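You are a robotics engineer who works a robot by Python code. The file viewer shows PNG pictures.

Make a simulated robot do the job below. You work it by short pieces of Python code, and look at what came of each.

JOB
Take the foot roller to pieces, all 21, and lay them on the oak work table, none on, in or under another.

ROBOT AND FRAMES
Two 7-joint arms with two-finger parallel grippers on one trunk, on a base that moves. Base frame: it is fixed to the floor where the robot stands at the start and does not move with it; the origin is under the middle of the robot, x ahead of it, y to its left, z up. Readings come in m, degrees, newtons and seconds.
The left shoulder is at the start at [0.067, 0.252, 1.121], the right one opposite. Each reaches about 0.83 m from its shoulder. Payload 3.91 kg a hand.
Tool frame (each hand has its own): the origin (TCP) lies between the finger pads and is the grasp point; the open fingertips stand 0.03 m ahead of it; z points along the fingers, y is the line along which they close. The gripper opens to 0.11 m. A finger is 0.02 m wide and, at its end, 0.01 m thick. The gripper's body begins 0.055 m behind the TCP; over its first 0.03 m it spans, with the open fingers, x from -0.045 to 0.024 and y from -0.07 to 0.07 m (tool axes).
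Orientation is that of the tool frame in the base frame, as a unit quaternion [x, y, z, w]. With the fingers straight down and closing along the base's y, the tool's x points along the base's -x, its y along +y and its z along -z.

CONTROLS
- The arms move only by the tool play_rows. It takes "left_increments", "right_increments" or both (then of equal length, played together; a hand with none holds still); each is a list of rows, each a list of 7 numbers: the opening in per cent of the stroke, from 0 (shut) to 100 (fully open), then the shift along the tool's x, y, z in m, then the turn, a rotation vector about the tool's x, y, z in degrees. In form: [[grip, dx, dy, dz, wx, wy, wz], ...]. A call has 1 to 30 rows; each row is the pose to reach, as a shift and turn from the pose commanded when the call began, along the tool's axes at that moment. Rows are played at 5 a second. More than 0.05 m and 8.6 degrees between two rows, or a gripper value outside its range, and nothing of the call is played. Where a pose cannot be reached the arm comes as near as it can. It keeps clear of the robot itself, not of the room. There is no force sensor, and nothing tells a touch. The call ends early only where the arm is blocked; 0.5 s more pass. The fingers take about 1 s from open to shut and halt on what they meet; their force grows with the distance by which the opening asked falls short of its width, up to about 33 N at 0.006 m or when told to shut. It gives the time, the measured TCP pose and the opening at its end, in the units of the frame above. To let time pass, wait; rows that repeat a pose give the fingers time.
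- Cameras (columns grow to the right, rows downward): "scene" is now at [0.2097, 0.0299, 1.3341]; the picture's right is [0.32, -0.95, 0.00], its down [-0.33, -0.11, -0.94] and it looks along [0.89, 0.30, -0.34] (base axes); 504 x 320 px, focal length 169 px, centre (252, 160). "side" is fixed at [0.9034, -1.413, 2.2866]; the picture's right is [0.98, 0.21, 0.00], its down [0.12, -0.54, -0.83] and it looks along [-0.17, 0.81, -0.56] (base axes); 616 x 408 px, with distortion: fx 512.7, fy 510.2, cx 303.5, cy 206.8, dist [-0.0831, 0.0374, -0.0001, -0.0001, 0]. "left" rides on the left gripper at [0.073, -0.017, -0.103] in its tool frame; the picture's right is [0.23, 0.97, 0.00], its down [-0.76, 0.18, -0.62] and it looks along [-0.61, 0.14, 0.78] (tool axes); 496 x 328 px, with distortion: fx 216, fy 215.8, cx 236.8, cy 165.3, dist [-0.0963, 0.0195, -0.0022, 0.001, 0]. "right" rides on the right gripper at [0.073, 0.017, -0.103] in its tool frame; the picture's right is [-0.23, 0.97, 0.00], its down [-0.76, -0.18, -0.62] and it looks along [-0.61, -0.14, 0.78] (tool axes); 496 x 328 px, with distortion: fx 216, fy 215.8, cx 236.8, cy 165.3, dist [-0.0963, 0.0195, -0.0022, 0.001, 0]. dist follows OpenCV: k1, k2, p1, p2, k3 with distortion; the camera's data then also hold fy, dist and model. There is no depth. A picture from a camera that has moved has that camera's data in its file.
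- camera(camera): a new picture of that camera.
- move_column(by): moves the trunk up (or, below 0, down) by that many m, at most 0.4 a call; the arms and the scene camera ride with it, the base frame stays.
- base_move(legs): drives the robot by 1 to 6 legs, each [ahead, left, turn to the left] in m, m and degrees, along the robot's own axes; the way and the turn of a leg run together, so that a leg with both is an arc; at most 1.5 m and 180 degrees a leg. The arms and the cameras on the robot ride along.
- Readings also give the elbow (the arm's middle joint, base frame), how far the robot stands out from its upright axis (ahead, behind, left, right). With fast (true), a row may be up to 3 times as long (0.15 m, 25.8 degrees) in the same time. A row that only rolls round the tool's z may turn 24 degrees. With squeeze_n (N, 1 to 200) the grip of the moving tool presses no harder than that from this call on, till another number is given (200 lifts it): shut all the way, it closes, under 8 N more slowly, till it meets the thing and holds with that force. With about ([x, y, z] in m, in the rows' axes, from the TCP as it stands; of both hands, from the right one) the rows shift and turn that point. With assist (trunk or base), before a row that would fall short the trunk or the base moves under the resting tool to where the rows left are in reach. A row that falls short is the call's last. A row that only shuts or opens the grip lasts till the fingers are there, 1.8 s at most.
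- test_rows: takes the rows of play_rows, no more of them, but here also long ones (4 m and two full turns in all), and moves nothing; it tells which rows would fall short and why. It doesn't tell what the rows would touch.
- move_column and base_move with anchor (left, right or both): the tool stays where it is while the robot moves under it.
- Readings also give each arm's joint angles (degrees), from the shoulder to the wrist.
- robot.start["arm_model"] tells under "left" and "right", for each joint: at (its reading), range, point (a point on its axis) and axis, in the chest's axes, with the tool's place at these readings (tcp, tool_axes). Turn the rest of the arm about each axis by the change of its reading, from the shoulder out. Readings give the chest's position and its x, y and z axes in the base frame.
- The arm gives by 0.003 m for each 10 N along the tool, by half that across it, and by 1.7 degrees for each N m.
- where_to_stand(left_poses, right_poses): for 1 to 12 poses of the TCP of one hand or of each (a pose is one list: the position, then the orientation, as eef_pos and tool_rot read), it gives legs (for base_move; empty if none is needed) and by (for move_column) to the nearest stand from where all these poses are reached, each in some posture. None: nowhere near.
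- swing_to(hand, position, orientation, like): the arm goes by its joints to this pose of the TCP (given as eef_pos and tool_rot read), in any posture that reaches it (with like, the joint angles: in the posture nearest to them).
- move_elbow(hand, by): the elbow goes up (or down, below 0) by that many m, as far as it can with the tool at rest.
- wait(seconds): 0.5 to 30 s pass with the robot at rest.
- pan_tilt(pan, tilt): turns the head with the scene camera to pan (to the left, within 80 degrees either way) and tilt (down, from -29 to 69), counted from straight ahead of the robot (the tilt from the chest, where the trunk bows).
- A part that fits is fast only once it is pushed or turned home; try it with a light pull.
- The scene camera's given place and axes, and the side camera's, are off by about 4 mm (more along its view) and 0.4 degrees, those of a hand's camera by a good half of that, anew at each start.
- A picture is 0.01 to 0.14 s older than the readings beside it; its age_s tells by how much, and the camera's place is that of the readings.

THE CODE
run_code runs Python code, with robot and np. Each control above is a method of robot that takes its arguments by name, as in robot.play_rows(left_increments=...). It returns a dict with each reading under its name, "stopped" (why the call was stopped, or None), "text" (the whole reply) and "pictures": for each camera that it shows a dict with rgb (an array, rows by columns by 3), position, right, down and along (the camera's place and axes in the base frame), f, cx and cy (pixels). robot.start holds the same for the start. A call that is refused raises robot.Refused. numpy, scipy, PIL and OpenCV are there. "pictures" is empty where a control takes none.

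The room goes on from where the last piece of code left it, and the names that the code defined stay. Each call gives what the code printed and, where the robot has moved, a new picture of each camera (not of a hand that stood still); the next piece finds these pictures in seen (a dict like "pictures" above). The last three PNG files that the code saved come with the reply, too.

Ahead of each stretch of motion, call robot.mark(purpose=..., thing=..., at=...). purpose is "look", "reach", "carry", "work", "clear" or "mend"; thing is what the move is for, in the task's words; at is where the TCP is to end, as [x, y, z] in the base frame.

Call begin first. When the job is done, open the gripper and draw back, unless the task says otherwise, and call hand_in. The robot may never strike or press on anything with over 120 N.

Request:
begin()

```text
The code runs in /workdir/runs/start0.
clock: 0.0
left_eef_pos: [0.3989, 0.4446, 1.3587]
left_tool_rot: [0.0, 1.0, 0.001, 0.0]
left_opening: 0.1099
left_joint angles: [20.8, 145.9, 20.5, 64.2, 141.3, -115.2, 1.1]
left_elbow: [0.1309, 0.4268, 1.3966]
right_eef_pos: [0.3626, 0.0343, 1.2942]
right_tool_rot: [0.0, 1.0, 0.0, 0.001]
right_opening: 0.11
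right_joint angles: [157.0, 1.6, -72.1, 73.2, -54.5, 115.2, -93.9]
right_elbow: [0.3215, -0.2325, 1.3359]
trunk travel left (down, up): [-0.385, 0.129]
robot x, y, heading: [-0.0013, 0.0002, -0.1]
stands out: [0.444, 0.296, 0.514, 0.315]
chest position: [0.0482, 0.0001, 1.1301]
chest axes: [[0.8818, 0.0, -0.4715], [0.0, 1.0, 0.0], [0.4715, 0.0, 0.8818]]
head pan, tilt: [18.5, 20.1]
at 0 s; pictures: scene, right, left, side
```

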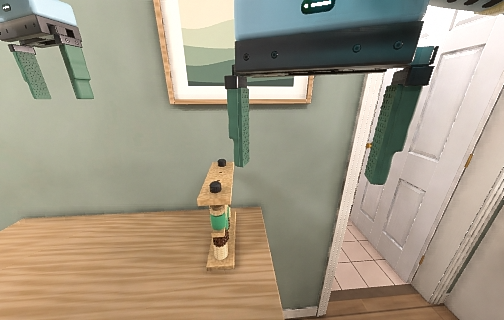

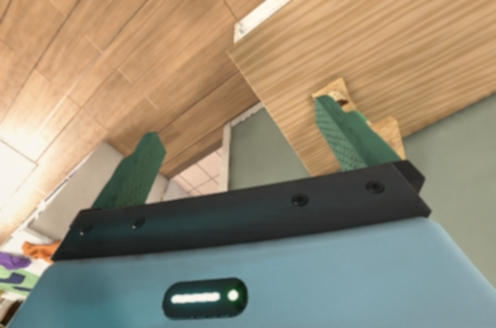

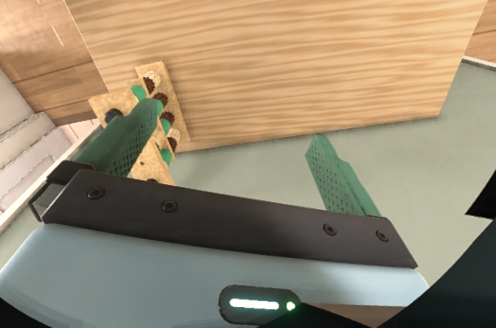

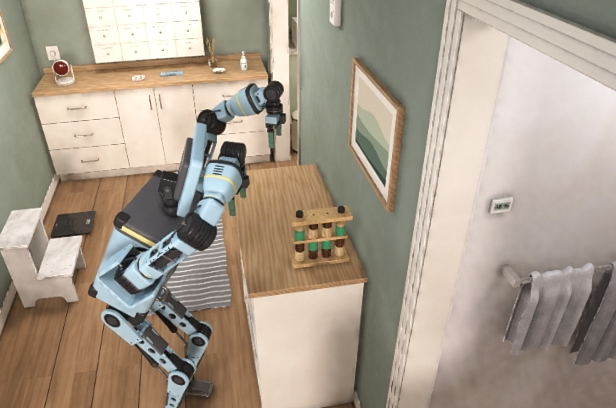

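```python
from PIL import Image
import cv2, json
print(robot.start.keys())
for k,v in robot.start.items():
    if k!='pictures': print(k, v if k!='text' else '')
P=robot.start['pictures']
for k,v in P.items():
    print(k,{a:b for a,b in v.items() if a!='rgb'})
def crop(p,box,s,name):
    im=Image.fromarray(p['rgb']).crop(box); im=im.resize((im.width*s,im.height*s),Image.BICUBIC); im.save(name)
crop(P['side'],(270,190,380,290),9,'a.png')
crop(P['scene'],(180,140,270,290),6,'b.png')
crop(P['left'],(70,50,210,200),6,'c.png')
```

```text
dict_keys(['stopped', 'text', 'clock', 'left_eef_pos', 'left_tool_rot', 'left_opening', 'left_joint angles', 'left_elbow', 'right_eef_pos', 'right_tool_rot', 'right_opening', 'right_joint angles', 'right_elbow', 'trunk travel left (down, up)', 'robot x, y, heading', 'stands out', 'chest position', 'chest axes', 'head pan, tilt', 'pictures', 'arm_model'])
stopped None
text 
clock 0.0
left_eef_pos [0.3989, 0.4446, 1.3587]
left_tool_rot [0.0, 1.0, 0.001, 0.0]
left_opening 0.1099
left_joint angles [20.8, 145.9, 20.5, 64.2, 141.3, -115.2, 1.1]
left_elbow [0.1309, 0.4268, 1.3966]
right_eef_pos [0.3626, 0.0343, 1.2942]
right_tool_rot [0.0, 1.0, 0.0, 0.001]
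right_opening 0.11
right_joint angles [157.0, 1.6, -72.1, 73.2, -54.5, 115.2, -93.9]
right_elbow [0.3215, -0.2325, 1.3359]
trunk travel left (down, up) [-0.385, 0.129]
robot x, y, heading [-0.0013, 0.0002, -0.1]
stands out [0.444, 0.296, 0.514, 0.315]
chest position [0.0482, 0.0001, 1.1301]
chest axes [[0.8818, 0.0, -0.4715], [0.0, 1.0, 0.0], [0.4715, 0.0, 0.8818]]
head pan, tilt [18.5, 20.1]
arm_model {'left': {'at': [20.8, 145.88, 20.52, 64.17, 141.3, -115.17, 1.06], 'range': [[-66.0, 170.0], [-23.0, 147.0], [-147.0, 147.0], [2.0, 144.0], [-164.0, 164.0], [-115.0, 115.0], [-172.0, 172.0]], 'point': [[0.02, 0.182, 0.0], [0.02, 0.252, 0.0], [-0.0094, 0.308, 0.0773], [-0.0537, 0.43, 0.273], [-0.0135, 0.4473, 0.366], [0.1112, 0.4438, 0.5336], [0.1372, 0.4438, 0.4851]], 'axis': [[0.0, -1.0, 0.0], [0.9348, 0.0, 0.3552], [0.294, -0.5609, -0.7739], [0.5143, 0.7753, -0.3666], [-0.597, 0.0168, -0.8021], [-0.0164, -0.9998, -0.0087], [-0.4721, 0.0, 0.8816]], 'slides': [False, False, False, False, False, False, False], 'tcp': [0.2009, 0.4438, 0.3661], 'tool_axes': [[-0.8816, 0.0, -0.4721], [0.0, 1.0, 0.0], [0.4721, 0.0, -0.8816]]}, 'right': {'at': [157.0, 1.59, -72.15, 73.24, -54.48, 115.16, -93.86], 'range': [[-66.0, 170.0], [-23.0, 147.0], [-147.0, 147.0], [2.0, 144.0], [-164.0, 164.0], [-115.0, 115.0], [-172.0, 172.0]], 'point': [[0.02, -0.182, 0.0], [0.02, -0.252, 0.0], [0.059, -0.2548, 0.0919], [0.1418, -0.2327, 0.3105], [0.1409, -0.1529, 0.3754], [0.1101, 0.0357, 0.4596], [0.1361, 0.0357, 0.4111]], 'axis': [[0.0, -1.0, 0.0], [0.9205, 0.0, -0.3908], [0.3906, -0.0277, 0.9201], [-0.8795, -0.3064, 0.3642], [-0.1477, 0.9031, 0.4033], [-0.8793, 0.0668, -0.4716], [0.4727, 0.0, -0.8812]], 'slides': [False, False, False, False, False, False, False], 'tcp': [0.1999, 0.0357, 0.2922], 'tool_axes':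 [[-0.8812, -0.0006, -0.4727], [-0.0005, 1.0, -0.0003], [0.4727, 0.0, -0.8812]]}}
scene {'position': array([0.2097, 0.0299, 1.3341]), 'right': array([ 0.3174, -0.9483,  0.    ]), 'down': array([-0.3252, -0.1088, -0.9394]), 'along': array([ 0.8908,  0.2981, -0.3429]), 'f': 168.9, 'cx': 252.0, 'cy': 160.0, 'age_s': 0.127}
right {'position': array([0.2884, 0.0522, 1.3982]), 'right': array([ 2.275e-01,  9.738e-01, -3.000e-04]), 'down': array([ 0.7606, -0.1775,  0.6245]), 'along': array([ 0.608 , -0.1423, -0.7811]), 'f': 216.0, 'cx': 236.8, 'cy': 165.3, 'fy': 215.8, 'dist': array([-0.0963,  0.0195, -0.0022,  0.001 ,  0.    ]), 'model': 'radial', 'age_s': 0.112}
left {'position': array([0.3266, 0.4274, 1.4618]), 'right': array([-2.270e-01,  9.739e-01,  1.000e-04]), 'down': array([0.7612, 0.1773, 0.6238]), 'along': array([ 0.6075,  0.1417, -0.7816]), 'f': 216.0, 'cx': 236.8, 'cy': 165.3, 'fy': 215.8, 'dist': array([-0.0963,  0.0195, -0.0022,  0.001 ,  0.    ]), 'model': 'radial', 'age_s': 0.105}
side {'position': array([ 0.9034, -1.413 ,  2.2866]), 'right': array([0.9782, 0.2075, 0.    ]), 'down': array([ 0.1152, -0.5432, -0.8317]), 'along': array([-0.1726,  0.8136, -0.5553]), 'f': 512.7, 'cx': 303.5, 'cy': 206.8, 'fy': 510.2, 'dist': array([-0.0831,  0.0374, -0.0001, -0.0001,  0.    ]), 'model': 'radial', 'age_s': 0.104}
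at 0 s; pictures: a.png, b.png, c.png
```

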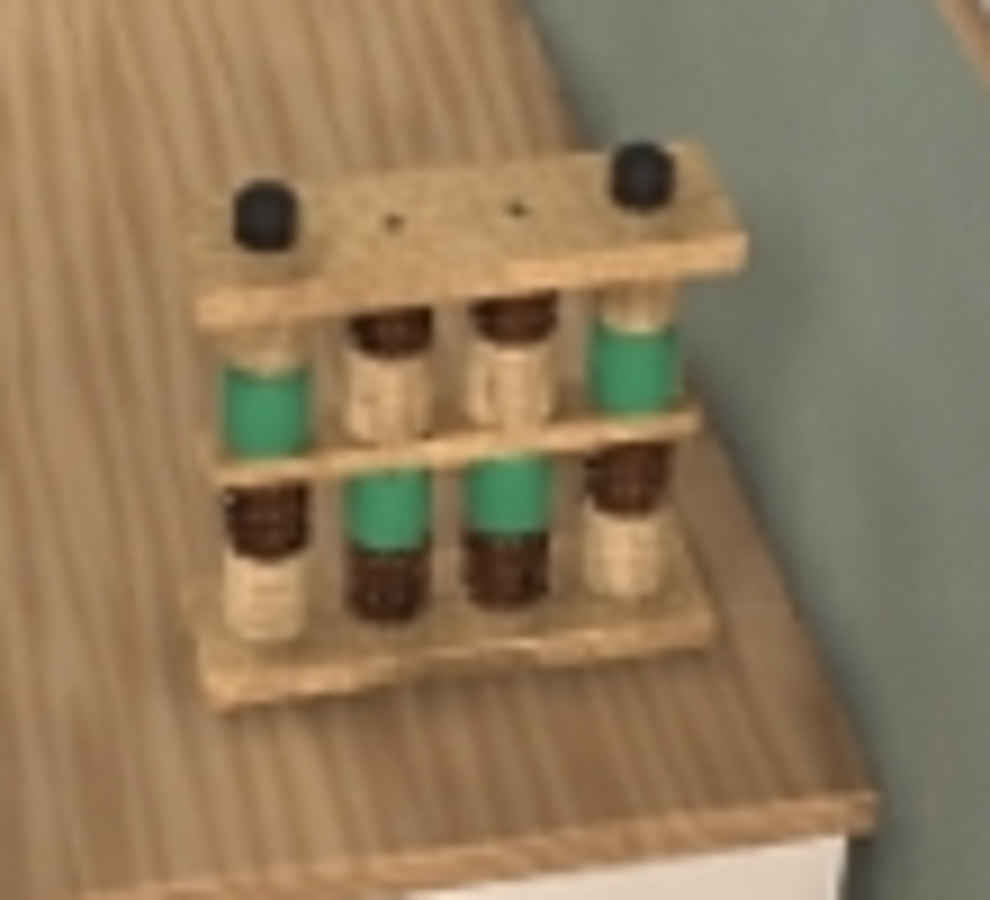

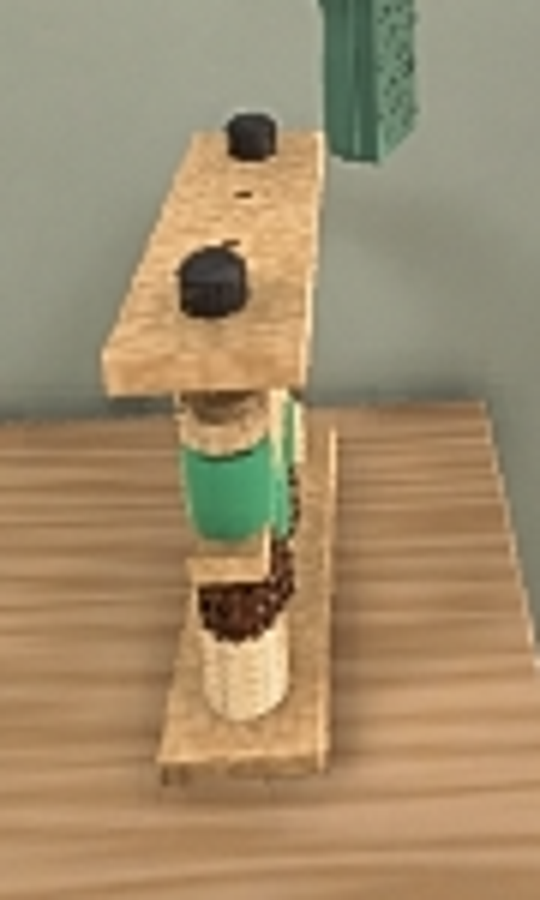

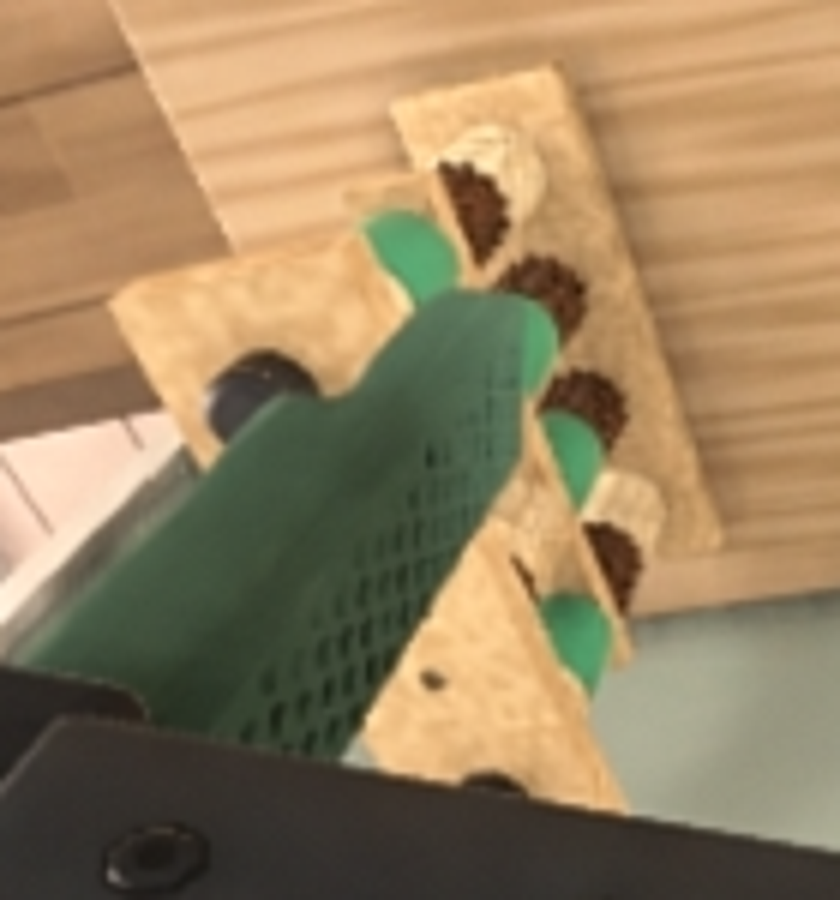

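```python
from scipy.spatial.transform import Rotation as Rot
def K_of(p):
    return np.array([[p['f'],0,p['cx']],[0,p.get('fy',p['f']),p['cy']],[0,0,1.]]), np.array(p.get('dist',np.zeros(5)),float)
def Rc(p): return np.array([p['right'],p['down'],p['along']])
def ray(p,uv):
    K,d=K_of(p)
    n=cv2.undistortPointsIter(np.array([[uv]],float),K,d,None,None,(3,100,1e-9))[0,0]
    v=Rc(p).T@np.array([n[0],n[1],1.]); return np.array(p['position']),v/np.linalg.norm(v)
def proj(p,X):
    K,d=K_of(p); X=np.atleast_2d(np.array(X,float))
    c=(X-p['position'])@Rc(p).T
    return cv2.projectPoints(c,np.zeros(3),np.zeros(3),K,d)[0][:,0]
def onz(p,uv,z):
    o,v=ray(p,uv); return o+v*(z-o[2])/v[2]
def tri(obs):
    A=np.zeros((3,3));b=np.zeros(3)
    rs=[ray(p,uv) for p,uv in obs]
    for o,v in rs:
        M=np.eye(3)-np.outer(v,v);A+=M;b+=M@o
    X=np.linalg.solve(A,b)
    return X,[round(float(np.linalg.norm(np.cross(X-o,v))),4) for o,v in rs]
np.set_printoptions(precision=4,suppress=True)
def cu(box,s,u,v): return (box[0]+(u+.5)/s-.5, box[1]+(v+.5)/s-.5)
sd=lambda u,v:(P['side'],cu((270,190),9,u,v))
sc=lambda u,v:(P['scene'],cu((180,140),6,u,v))
lf=lambda u,v:(P['left'],cu((70,50),6,u,v))
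print('knob1',tri([sd(266,205),sc(213,268)]))
print('knob2',tri([sd(642,167),sc(252,124)]))
print('hole2',tri([sd(393,221),sc(231,243)]))
print('hole3',tri([sd(517,208),sc(243,193),lf(432,680)]))
print('top near right',tri([sd(200,297),sc(306,358),lf(112,300)]))
print('top far right',tri([sd(746,236),sc(325,131)]))
print('top far left',tri([sd(700,143),sc(193,132)]))
print('base near right',tri([sd(208,678),sc(326,752),lf(392,103)]))
print('base near left',tri([sc(162,762),lf(555,64)]))
print('base far right',tri([sd(713,618),sc(336,428)]))
print('table far right corner',tri([sd(876,797),sc(486,402)]))
for k in P: Image.fromarray(P[k]['rgb']).resize((P[k]['rgb'].shape[1]*3,P[k]['rgb'].shape[0]*3),Image.BICUBIC).save(k+'.png') if k!='right' else None
```

```text
knob1 (array([0.5358, 0.2358, 1.1326]), [0.0004, 0.0004])
knob2 (array([0.6943, 0.3018, 1.1328]), [0.0013, 0.0013])
hole2 (array([0.5888, 0.2586, 1.1156]), [0.0001, 0.0001])
hole3 (array([0.643 , 0.2885, 1.1103]), [0.0029, 0.0066, 0.0058])
top near right (array([0.5193, 0.1943, 1.1059]), [0.0047, 0.0067, 0.0061])
top far right (array([0.7448, 0.2806, 1.1145]), [0.0004, 0.0004])
top far left (array([0.7142, 0.3541, 1.1146]), [0.0013, 0.0013])
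base near right (array([0.5198, 0.1956, 0.8863]), [0.0043, 0.008, 0.0065])
base near left (array([0.4955, 0.267 , 0.8787]), [0.0059, 0.0059])
base far right (array([0.7417, 0.279 , 0.896 ]), [0.001, 0.001])
table far right corner (array([0.8304, 0.1954, 0.8742]), [0.0029, 0.0029])
at 0 s; pictures: scene.png, left.png, side.png
```

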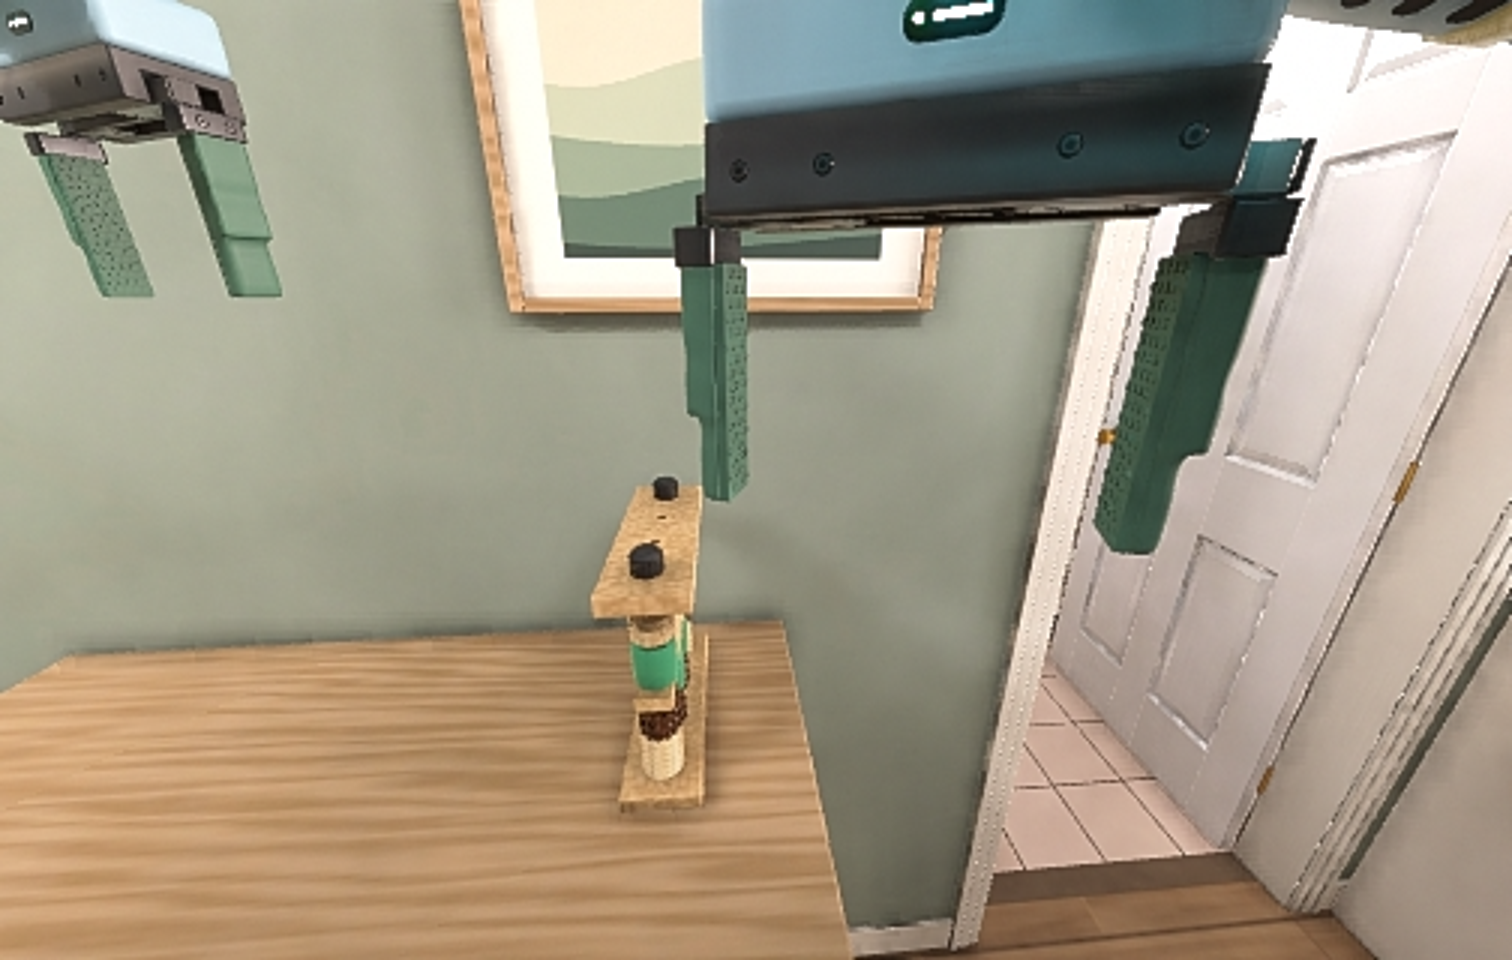

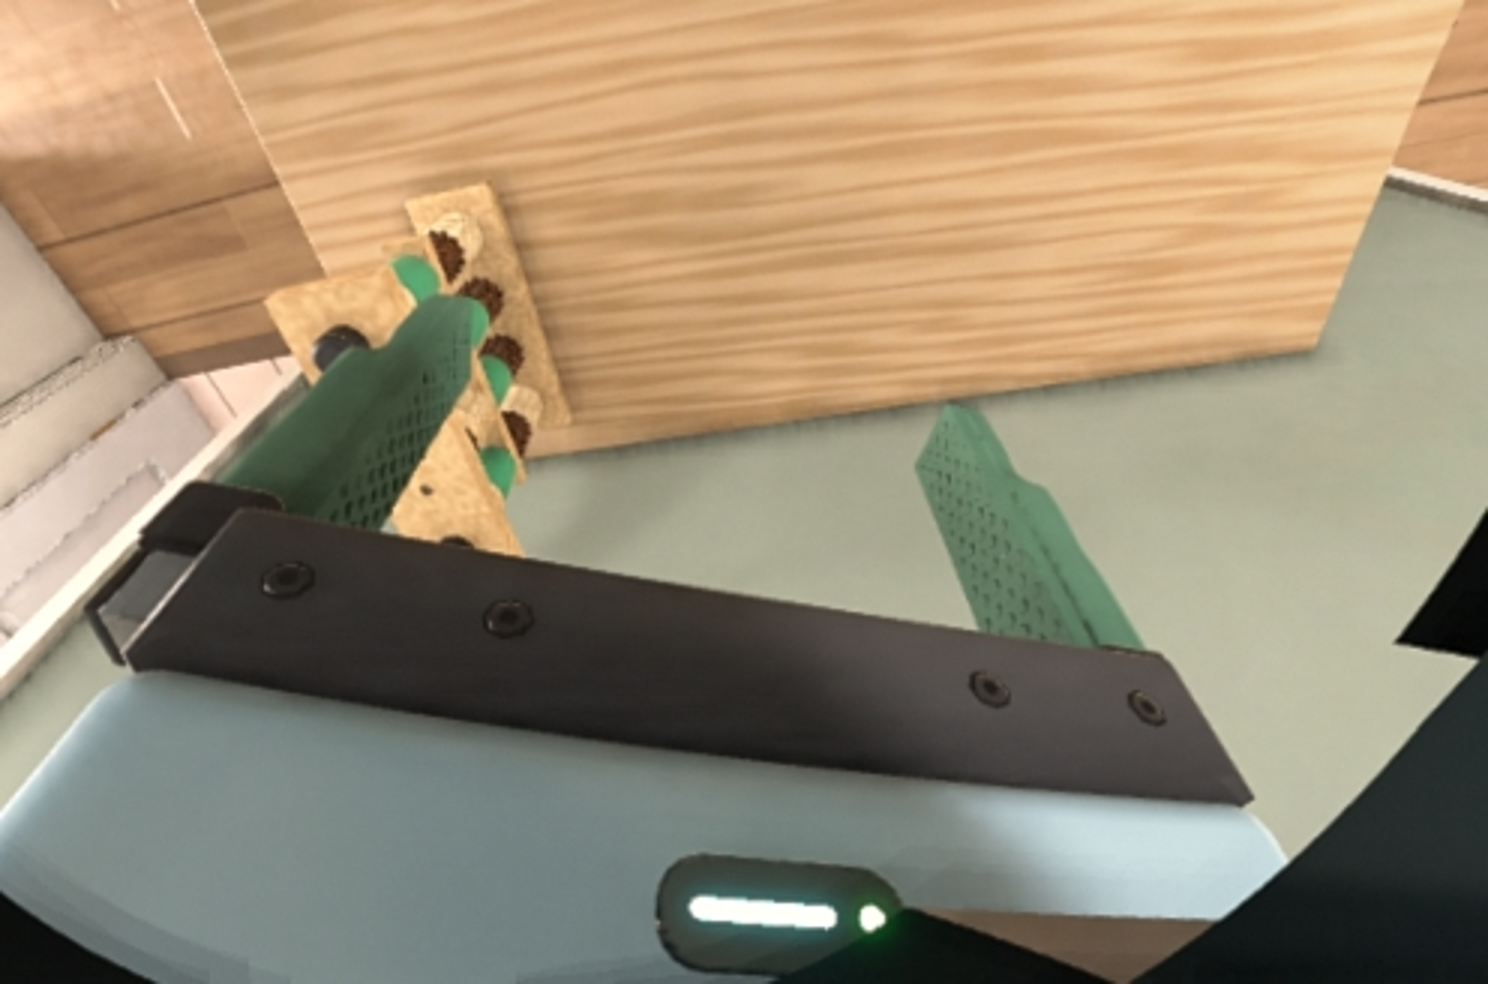

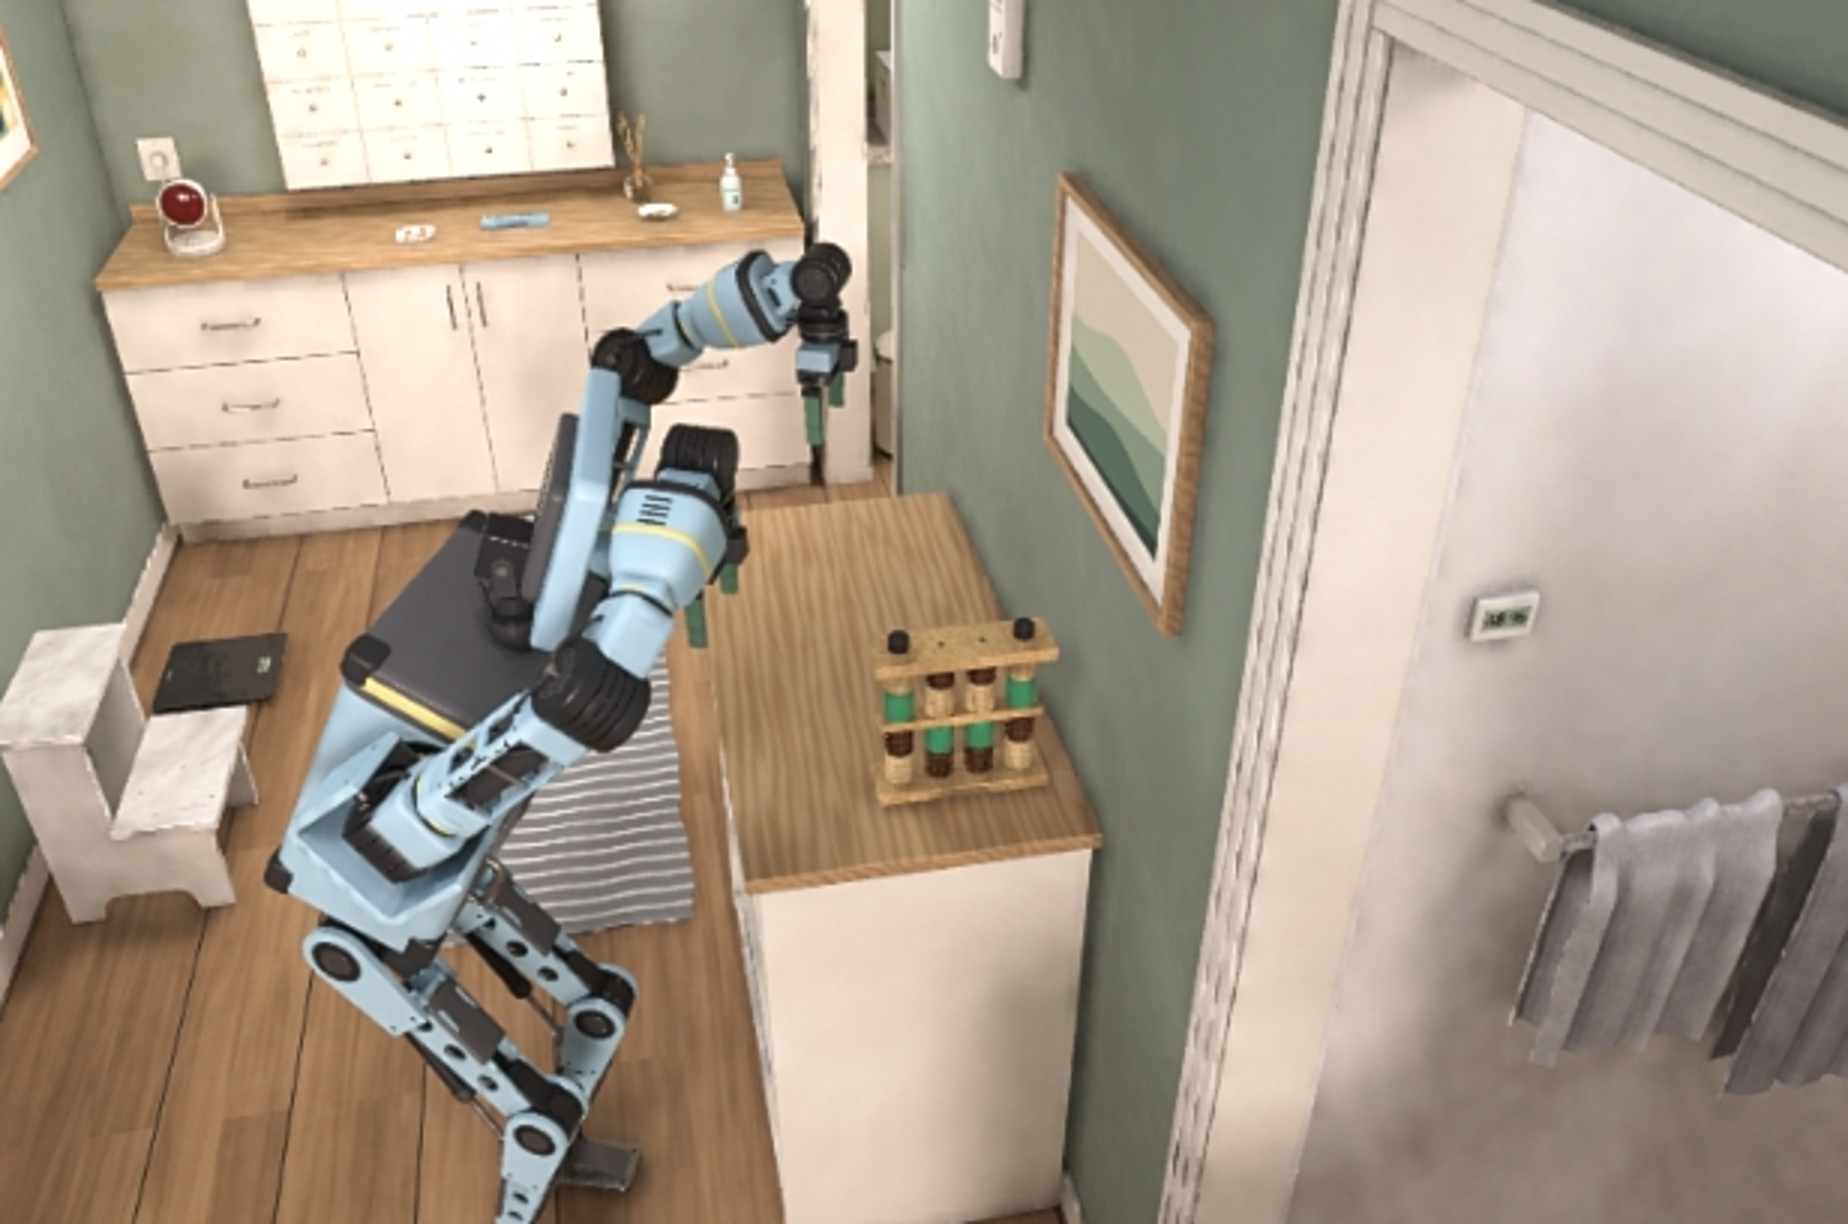

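```python
f3=lambda u,v:((u+.5)/3-.5,(v+.5)/3-.5)
print('far left',tri([(P['side'],f3(947,492)),(P['scene'],f3(68,657)),(P['left'],f3(1315,350))]))
print('far left',tri([(P['side'],f3(947,492)),(P['left'],f3(1315,350))]))
for z in (0.87,0.88):
    print(z)
    for uv in [(947,492),(1101,834),(748,882),(735,509)]: print(' side',onz(P['side'],f3(*uv),z))
    for uv in [(68,657),(782,622),(848,955)]: print(' scene',onz(P['scene'],f3(*uv),z))
    for uv in [(1315,350),(1462,2),(192,2),(326,275),(540,457)]: print(' left',onz(P['left'],f3(*uv),z))
    for uv in [(228,51),(305,172),(400,133)]: print(' right',onz(P['right'],uv,z))
print(tri([(P['side'],f3(748,882)),(P['right'],(228,51))]))
crop(P['right'],(200,0,496,220),4,'a.png')
```

```text
far left (array([0.4444, 1.0944, 0.8797]), [0.0044, 0.0055, 0.0051])
far left (array([0.4432, 1.0901, 0.8857]), [0.0037, 0.0037])
0.87
 side [0.4367 1.1119 0.87  ]
 side [0.8281 0.1986 0.87  ]
 side [0.3809 0.0062 0.87  ]
 side [0.062  0.9656 0.87  ]
 scene [0.4498 1.1047 0.87  ]
 scene [0.8364 0.1997 0.87  ]
 scene [0.4542 0.0398 0.87  ]
 left [0.449 1.113 0.87 ]
 left [0.1739 0.9938 0.87  ]
 left [0.402  0.0312 0.87  ]
 left [0.6075 0.1163 0.87  ]
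 left [0.7745 0.3344 0.87  ]
 right [0.3761 0.0112 0.87  ]
 right [0.7771 0.1648 0.87  ]
 right [0.6912 0.4497 0.87  ]
0.88
 side [0.44   1.0941 0.88  ]
 side [0.8286 0.1873 0.88  ]
 side [ 0.3845 -0.0038  0.88  ]
 side [0.068  0.9488 0.88  ]
 scene [0.4447 1.0815 0.88  ]
 scene [0.8228 0.196  0.88  ]
 scene [0.4489 0.0396 0.88  ]
 left [0.4469 1.1014 0.88  ]
 left [0.1765 0.9842 0.88  ]
 left [0.4008 0.0379 0.88  ]
 left [0.6027 0.1215 0.88  ]
 left [0.767 0.336 0.88 ]
 right [0.3745 0.0119 0.88  ]
 right [0.7678 0.1627 0.88  ]
 right [0.6835 0.4422 0.88  ]
(array([0.378 , 0.0112, 0.8645]), [0.001, 0.001])
at 0 s; pictures: a.png
```

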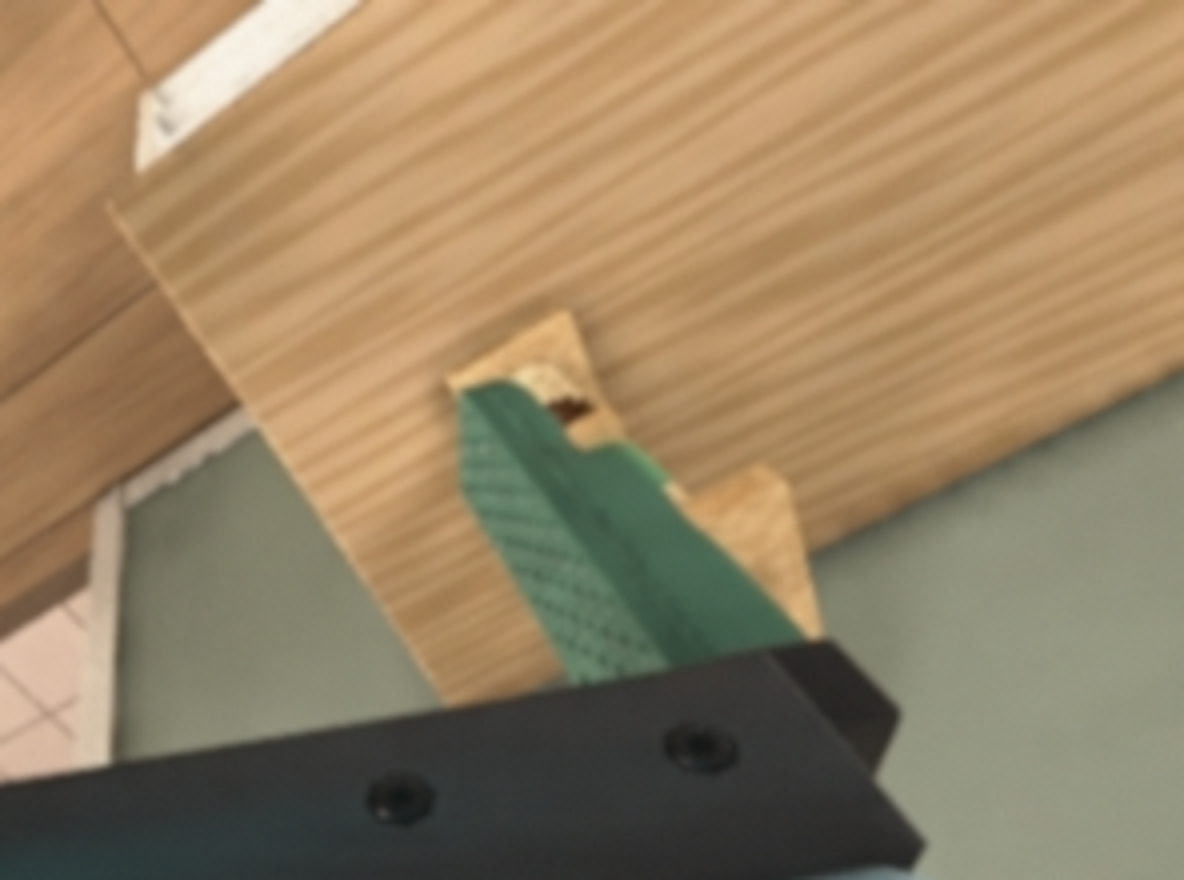

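```python
from scipy.optimize import least_squares
AM=robot.start['arm_model']
TH=np.radians(22.9); U=np.array([np.cos(TH),np.sin(TH),0]); V=np.array([-np.sin(TH),np.cos(TH),0]); Z=np.array([0,0,1.])
O=np.array([0.379,0.008,0]); RT=np.c_[U,V,Z]
def W(u,v,z): return O+u*U+v*V+z*Z
def T_(X): return (np.array(X)-O)@RT
def rodr(a,t):
    Kx=np.array([[0,-a[2],a[1]],[a[2],0,-a[0]],[-a[1],a[0],0]]); return np.eye(3)+np.sin(t)*Kx+(1-np.cos(t))*Kx@Kx
def fk(h,q,full=False):
    m=AM[h]; R=np.eye(3); t=np.zeros(3); pts=[];axs=[]
    for i in range(7):
        a=np.array(m['axis'][i]);a=a/np.linalg.norm(a); p=np.array(m['point'][i])
        pts.append(R@p+t); axs.append(R@a)
        Ri=rodr(a,np.radians(q[i]-m['at'][i])); t=t+R@(p-Ri@p); R=R@Ri
    pos=R@np.array(m['tcp'])+t; Rt=R@np.array(m['tool_axes']).T
    return (pos,Rt,np.array(pts),np.array(axs)) if full else (pos,Rt)
S=robot.start
Cp=np.array(S['chest position']);CR=np.array(S['chest axes']).T
for h in ('left','right'):
    p,R,pts,ax=fk(h,S[h+'_joint angles'],True); print(Cp+CR@p,S[h+'_eef_pos']); print(CR@R); print(Cp+pts@CR.T)
    print(np.linalg.norm(pts[3]-pts[1]),np.linalg.norm(pts[5]-pts[3]),np.linalg.norm(p-pts[5]))
def ony(p,uv,y):
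    o,v=ray(p,uv); return o+v*(y-o[1])/v[1]
for y in (0.1,0.15): print('left knee',ony(P['side'],f3(637,1000),y),'right knee',ony(P['side'],f3(585,1110),-y))
print('toe',onz(P['side'],f3(641,1150),0.03),onz(P['side'],f3(630,1188),0.03))
# picture frame on the wall
for a,b in [((1180,632),(935,310)),((1047,438),(510,312))]:
    X,e=tri([(P['side'],f3(*a)),(P['scene'],f3(*b))]); print('frame',T_(X),e)
def ori(yaw,pitch,camup=False):
    # fingers point at heading yaw (table frame), pitch below level; closing axis level
    y=np.radians(yaw);p=np.radians(pitch)
    f=np.cos(y)*U+np.sin(y)*V; l=np.cross(Z,f)
    z=np.cos(p)*f-np.sin(p)*Z; yy=-l if camup else l
    return np.c_[np.cross(yy,z),yy,z]
def pose(p,R): return list(map(float,p))+list(map(float,Rot.from_matrix(R).as_quat()))
print(robot.where_to_stand(left_poses=[pose(W(.233,.149,1.147),ori(0,90)),pose(W(.405,.149,1.147),ori(0,90)),pose(W(.405,.149,1.2),ori(0,90))])['text'])
print(robot.where_to_stand(right_poses=[pose(W(.233,.149,1.147),ori(0,90)),pose(W(.405,.149,1.147),ori(0,90)),pose(W(.405,.149,1.2),ori(0,90))])['text'])
```

```text
[0.3979 0.4438 1.3581] [0.3989, 0.4446, 1.3587]
[[-1.     -0.0006 -0.0005]
 [-0.0006  1.      0.0005]
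 [ 0.0005  0.0005 -1.    ]]
[[0.0658 0.1821 1.1207]
 [0.0658 0.2521 1.1207]
 [0.0764 0.3081 1.2027]
 [0.1296 0.43   1.3962]
 [0.2089 0.4473 1.4592]
 [0.398  0.4437 1.5481]
 [0.3979 0.4437 1.4931]]
0.33413274193276643 0.3086985746646717 0.19000615779495214
[0.3623 0.0356 1.2938] [0.3626, 0.0343, 1.2942]
[[-0.9999 -0.001   0.0014]
 [-0.001   1.      0.0005]
 [-0.0014  0.0005 -0.9999]]
[[ 0.0658 -0.1819  1.1207]
 [ 0.0658 -0.2519  1.1207]
 [ 0.1436 -0.2547  1.1833]
 [ 0.3196 -0.2327  1.3371]
 [ 0.3495 -0.1529  1.3948]
 [ 0.362   0.0356  1.4838]
 [ 0.3621  0.0356  1.4288]]
0.3340927732656489 0.3086652896155909 0.1899652599819244
left knee [0.1485 0.1    0.4863] right knee [ 0.1392 -0.1     0.464 ]
left knee [0.1235 0.15   0.4268] right knee [ 0.1683 -0.15    0.5334]
toe [0.0861 0.1522 0.03  ] [0.0948 0.0732 0.03  ]
frame [ 0.492  -0.1801  1.3219] [0.0046, 0.0046]
frame [0.4748 0.3193 1.3194] [0.0026, 0.0026]
legs: [[0.075, 0.0, 0.0], [0.0, 0.0, -30.0]]
by: 0.1
legs: [[0.075, 0.0, 0.0], [0.0, 0.0, 90.0]]
by: 0.0
at 0 s; pictures: scene, side
```

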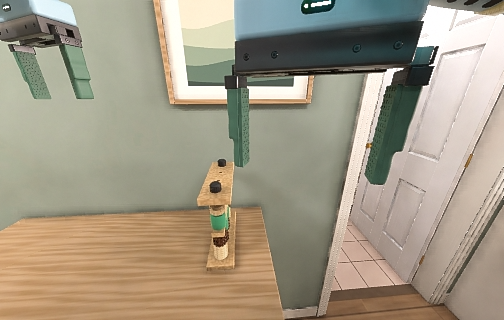

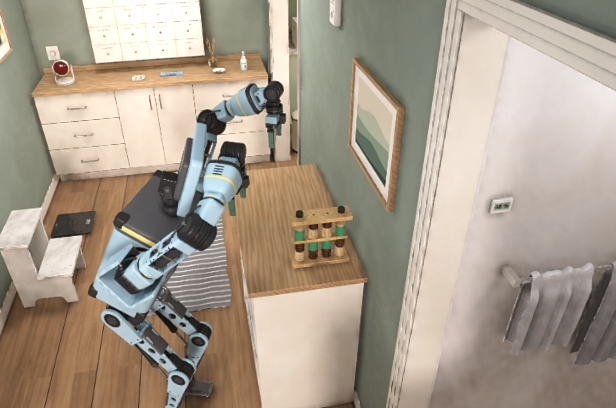

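```python
RNG=np.array(AM['left']['range'])
def ik(h,p,R,q0,it=120,center=0.15):
    q=np.array(q0,float); mid=RNG.mean(1); half=(RNG[:,1]-RNG[:,0])/2
    for k in range(it):
        pp,RR,pts,ax=fk(h,q,True)
        e=np.r_[p-pp,0.25*Rot.from_matrix(R@RR.T).as_rotvec()]
        J=np.r_[np.cross(ax,pp-pts).T,0.25*ax.T]
        Ji=J.T@np.linalg.inv(J@J.T+1e-4*np.eye(6))
        x=(q-mid)/half
        g=-center*x**5 if k<it-8 else 0*x
        dq=Ji@e+(np.eye(7)-np.linalg.pinv(J)@J)@g
        dq*=min(1,0.25/max(1e-9,abs(dq).max()))
        q=np.clip(q+np.degrees(dq),RNG[:,0],RNG[:,1])
        if np.linalg.norm(e)<1e-4 and abs(dq).max()<2e-3: break
    pp,RR=fk(h,q)
    return q,np.linalg.norm(p-pp)+0.25*np.linalg.norm(Rot.from_matrix(R@RR.T).as_rotvec())
def chest(u0,v0,psi,d):
    Rz=Rot.from_euler('z',TH+np.radians(psi)).as_matrix()
    return W(u0,v0,0)+Rz@(Cp+[0,0,d]),Rz@CR
def ikw(h,ch,p,R,q0): return ik(h,ch[1].T@(p-ch[0]),ch[1].T@R,q0)
def show(h,ch,lst,q0):
    q=q0
    for n,p,R in lst:
        q,e=ikw(h,ch,p,R,q); el=ch[0]+ch[1]@fk(h,q,True)[2][3]
        print(f'{n:10s}',np.round(q).astype(int),'err %.3f'%e,'margin %d'%np.minimum(q-RNG[:,0],RNG[:,1]-q).min(),T_(el).round(2))
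L=[('knob1',W(.233,.149,1.147),ori(0,90)),('knob1up',W(.233,.149,1.2),ori(0,90)),('knob2',W(.405,.149,1.147),ori(0,90)),('knob2up',W(.405,.149,1.2),ori(0,90)),
('platedn',W(.32,.3,.905),ori(0,90)),('r4dn',W(.42,.7,.92),ori(0,90)),('mid',W(.3,.4,1.1),ori(-45,60,False)@Rot.from_euler('z',-110,degrees=True).as_matrix()),
('side1',W(.233,.16,1.03),ori(-90,25,True)),('side4',W(.405,.16,1.03),ori(-90,25,True)),('side4up',W(.405,.16,1.17),ori(-90,25,True)),('side4lo',W(.405,.16,.925),ori(-90,25,True)),('side1lo',W(.233,.16,.925),ori(-90,25,True)),
('pl',W(.35,.5,.905),ori(-45,25,True)),('pl',W(.12,.5,.905),ori(-45,25,True)),('pl',W(.12,.7,.905),ori(-45,25,True)),('bar',W(.2,.149,1.0),ori(0,30,True)),('barup',W(.2,.149,1.17),ori(0,30,True))]
for st in [(-.25,.15,0,.12),(-.25,.15,0,0),(-.25,.15,-15,.08),(-.27,.2,-22.9,.1)]:
    print(st); show('left',chest(*st),L,S['left_joint angles'])
```

```text
(-0.25, 0.15, 0, 0.12)
knob1      [-44 147  84  96 107 -87  80] err 0.220 margin 0 [0.1  0.56 1.33]
knob1up    [-38 147  85  92 113 -90  78] err 0.225 margin 0 [0.09 0.56 1.36]
knob2      [-50 147  84  61 103 -91  56] err 0.400 margin 0 [0.11 0.56 1.3 ]
knob2up    [-45 147  84  58 107 -95  55] err 0.410 margin 0 [0.1  0.56 1.32]
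platedn    [-66 147  70  80  90 -68  55] err 0.106 margin 0 [0.11 0.56 1.21]
r4dn       [-66 147  63  10 121 -72 -22] err 0.116 margin 0 [0.11 0.56 1.21]
mid        [ -66  147   80    2  135 -115 -102] err 0.807 margin 0 [0.11 0.56 1.21]
side1      [ -66  147   72    2  129 -115  -69] err 1.039 margin 0 [0.11 0.56 1.21]
side4      [ -66  147   85    2  133 -115   -2] err 0.749 margin 0 [0.11 0.56 1.22]
side4up    [ -66  147   84    2  128 -115   -1] err 0.767 margin 0 [0.11 0.56 1.22]
side4lo    [ -66  147   88    2  129 -115   -7] err 0.789 margin 0 [0.11 0.56 1.22]
side1lo    [ -66  147   75    2  121 -115  -69] err 1.060 margin 0 [0.11 0.56 1.21]
pl         [ -66  147  102    2  139 -115    4] err 0.641 margin 0 [0.11 0.56 1.23]
pl         [ -66  147   95    2  135 -115  -64] err 0.991 margin 0 [0.11 0.56 1.22]
pl         [ -66  147   99    2  138 -115  -37] err 0.913 margin 0 [0.11 0.56 1.22]
bar        [ -66  147   58    2   95 -112 -172] err 1.074 margin 0 [0.11 0.56 1.2 ]
barup      [ -66  147   57    2   94 -111 -172] err 1.093 margin 0 [0.11 0.56 1.2 ]
(-0.25, 0.15, 0, 0)
knob1      [-32 147  86  87 119 -94  74] err 0.240 margin 0 [0.07 0.56 1.27]
knob1up    [-27 147  86  81 124 -98  71] err 0.260 margin 0 [0.06 0.56 1.29]
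knob2      [-40 147  85  53 111 -99  53] err 0.433 margin 0 [0.09 0.56 1.23]
knob2up    [ -35  147   85   48  113 -103   51] err 0.459 margin 0 [0.08 0.56 1.25]
platedn    [-53 147  73  85  99 -77  55] err 0.069 margin 0 [0.11 0.56 1.16]
r4dn       [-60 142  72  16 108 -85 -18] err 0.072 margin 4 [0.1  0.58 1.12]
mid        [-24 125  65 103 113 -62 109] err 0.000 margin 21 [-0.01  0.66  1.24]
side1      [-54 139  79 109 143 -28 124] err 0.000 margin 8 [0.08 0.6  1.15]
side4      [-63 147  91  61 148 -56 108] err 0.161 margin 0 [0.11 0.56 1.11]
side4up    [-51 147  94  56 148 -64 119] err 0.189 margin 0 [0.11 0.56 1.18]
side4lo    [-66 147  82  58 159 -51  93] err 0.194 margin 0 [0.11 0.56 1.1 ]
side1lo    [-66 140  76 105 145 -24 109] err 0.003 margin 0 [0.09 0.59 1.09]
pl         [-66 110  72  92 164 -20  94] err 0.004 margin 0 [-0.05  0.71  1.1 ]
pl         [-20  53  37 132 104 -41 131] err 0.000 margin 11 [-0.31  0.68  0.98]
pl         [ -3  50  48  95 118 -77 109] err 0.000 margin 38 [-0.27  0.67  0.94]
bar        [ 31 -23 -41 128 -51 -87 172] err 0.152 margin 0 [-0.15  0.25  0.82]
barup      [  75  -23  -32  122  -48 -115  172] err 0.180 margin 0 [0.05 0.26 0.94]
(-0.25, 0.15, -15, 0.08)
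knob1      [-32 147  75 104 115 -86  83] err 0.018 margin 0 [0.17 0.46 1.34]
knob1up    [-27 147  78  99 120 -91  81] err 0.029 margin 0 [0.16 0.46 1.36]
knob2      [-44 147  80  63 107 -95  56] err 0.157 margin 0 [0.19 0.45 1.29]
knob2up    [ -39  147   81   58  109 -100   54] err 0.182 margin 0 [0.18 0.46 1.31]
platedn    [-45 136  48  99  98 -58  63] err 0.000 margin 11 [0.17 0.52 1.25]
r4dn       [-62 124  51  26 127 -73 -20] err 0.000 margin 3 [0.15 0.58 1.18]
mid        [ -3  97  39 120  97 -64 115] err 0.000 margin 23 [0.01 0.68 1.24]
side1      [-56 117  66 121 143 -17 113] err 0.000 margin 10 [0.12 0.6  1.21]
side4      [-66 133  81  78 156 -43  99] err 0.004 margin 0 [0.18 0.53 1.18]
side4up    [-54 132  85  80 149 -50 117] err 0.000 margin 12 [0.17 0.53 1.23]
side4lo    [-66 137  75  71 164 -41  81] err 0.129 margin 0 [0.19 0.51 1.17]
side1lo    [-66 122  66 113 164 -13  79] err 0.080 margin 0 [0.14 0.59 1.17]
pl         [-66  92  59  91 164 -25  52] err 0.197 margin 0 [0.   0.69 1.18]
pl         [-21  18  49 125 102 -60 111] err 0.000 margin 18 [-0.3   0.55  0.98]
pl         [-15  33  64  86 117 -83  94] err 0.000 margin 31 [-0.23  0.62  1.  ]
bar        [ 12 -23 -29 136 -54 -66 172] err 0.134 margin 0 [-0.22  0.25  0.9 ]
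barup      [  57  -23  -32  139  -57 -114  172] err 0.068 margin 0 [0.   0.19 0.95]
(-0.27, 0.2, -22.9, 0.1)
knob1      [-31 147  70 103 115 -83  87] err 0.000 margin 0 [0.19 0.45 1.36]
knob1up    [-27 147  73  99 119 -89  85] err 0.004 margin 0 [0.18 0.45 1.38]
knob2      [-44 147  77  61 106 -93  57] err 0.111 margin 0 [0.21 0.44 1.3 ]
knob2up    [-40 147  79  56 108 -99  56] err 0.136 margin 0 [0.2  0.44 1.32]
platedn    [-45 133  43  99  97 -55  68] err 0.000 margin 13 [0.2  0.52 1.27]
r4dn       [-52 113  39  43 126 -65 -10] err 0.000 margin 13 [0.14 0.62 1.22]
mid        [ -5  88  42 124  88 -69 122] err 0.000 margin 19 [0.04 0.7  1.22]
side1      [-58 115  64 121 138 -11 118] err 0.000 margin 8 [0.15 0.61 1.22]
side4      [-66 128  78  79 160 -38  96] err 0.008 margin 0 [0.19 0.54 1.2 ]
side4up    [-53 126  82  82 149 -45 117] err 0.000 margin 12 [0.19 0.55 1.25]
side4lo    [-66 132  77  72 164 -36  79] err 0.180 margin 0 [0.2  0.52 1.2 ]
side1lo    [-66 118  71 114 164  -8  77] err 0.171 margin 0 [0.16 0.59 1.2 ]
pl         [  3  47  24  98 102 -39 122] err 0.000 margin 46 [-0.08  0.67  1.01]
pl         [-25  10  47 128 100 -54 109] err 0.000 margin 16 [-0.31  0.58  1.01]
pl         [-18  23  68  92 115 -80  94] err 0.000 margin 34 [-0.24  0.63  1.01]
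bar        [ 14 -23 -23 131 -60 -63 172] err 0.183 margin 0 [-0.21  0.29  0.92]
barup      [  53  -23  -29  135  -62 -107  172] err 0.092 margin 0 [-0.03  0.22  0.96]
at 0 s; pictures: none, as the robot has not moved
```

```python
rng=np.random.default_rng(0)
def marg(q): return np.minimum(q-RNG[:,0],RNG[:,1]-q).min()
def multi(h,ch,p,R,n=30):
    out=[]
    for i in range(n):
        q0=RNG[:,0]+(0.15+0.7*rng.random(7))*(RNG[:,1]-RNG[:,0])
        q,e=ikw(h,ch,p,R,q0)
        if e<2e-3 and not any(abs(q-o).max()<30 for o in out): out.append(q)
    return sorted(out,key=lambda q:-marg(q))
ch=chest(-.25,.15,0,.1)
for n,p,R in [L[0],L[2],L[3],L[8],L[11],L[-2]]:
    print(n)
    for q in multi('left',ch,p,R): print('   ',np.round(q).astype(int),int(marg(q)),T_(ch[0]+ch[1]@fk('left',q,True)[2][3]).round(2))
```

```text
knob1
    [ 135   12  -91   88  -74   92 -103] 22 [0.13 0.44 1.32]
    [133  12 -88  88 104 -95  77] 20 [0.14 0.44 1.3 ]
knob2
knob2up
side4
    [ 94  14 -56  51 -66  67 -72] 36 [0.12 0.46 1.1 ]
    [ 88   8 -35  51  94 -76 110] 30 [0.11 0.43 1.07]
    [ 83 -10   7  51  53 -95 105] 12 [0.1  0.35 1.06]
side1lo
    [ 73  34 -65  96 -75  44 -60] 48 [0.03 0.56 1.02]
    [ 71  33 -62  96 104 -45 120] 48 [0.03 0.56 1.02]
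    [ 123   25 -137   96 -137  -26   35] 10 [0.13 0.52 1.22]
bar
    [ 125    3 -120  123 -150   99  130] 14 [0.15 0.39 1.24]
    [  59    7  -66  123  -25 -103 -122] 11 [-0.    0.41  0.94]
    [ 32 -12 -46 123 137  83  29] 10 [-0.14  0.31  0.9 ]
    [ 112    9 -110  123   21 -106  -63] 9 [0.15 0.43 1.18]
at 0 s; pictures: none, as the robot has not moved
```

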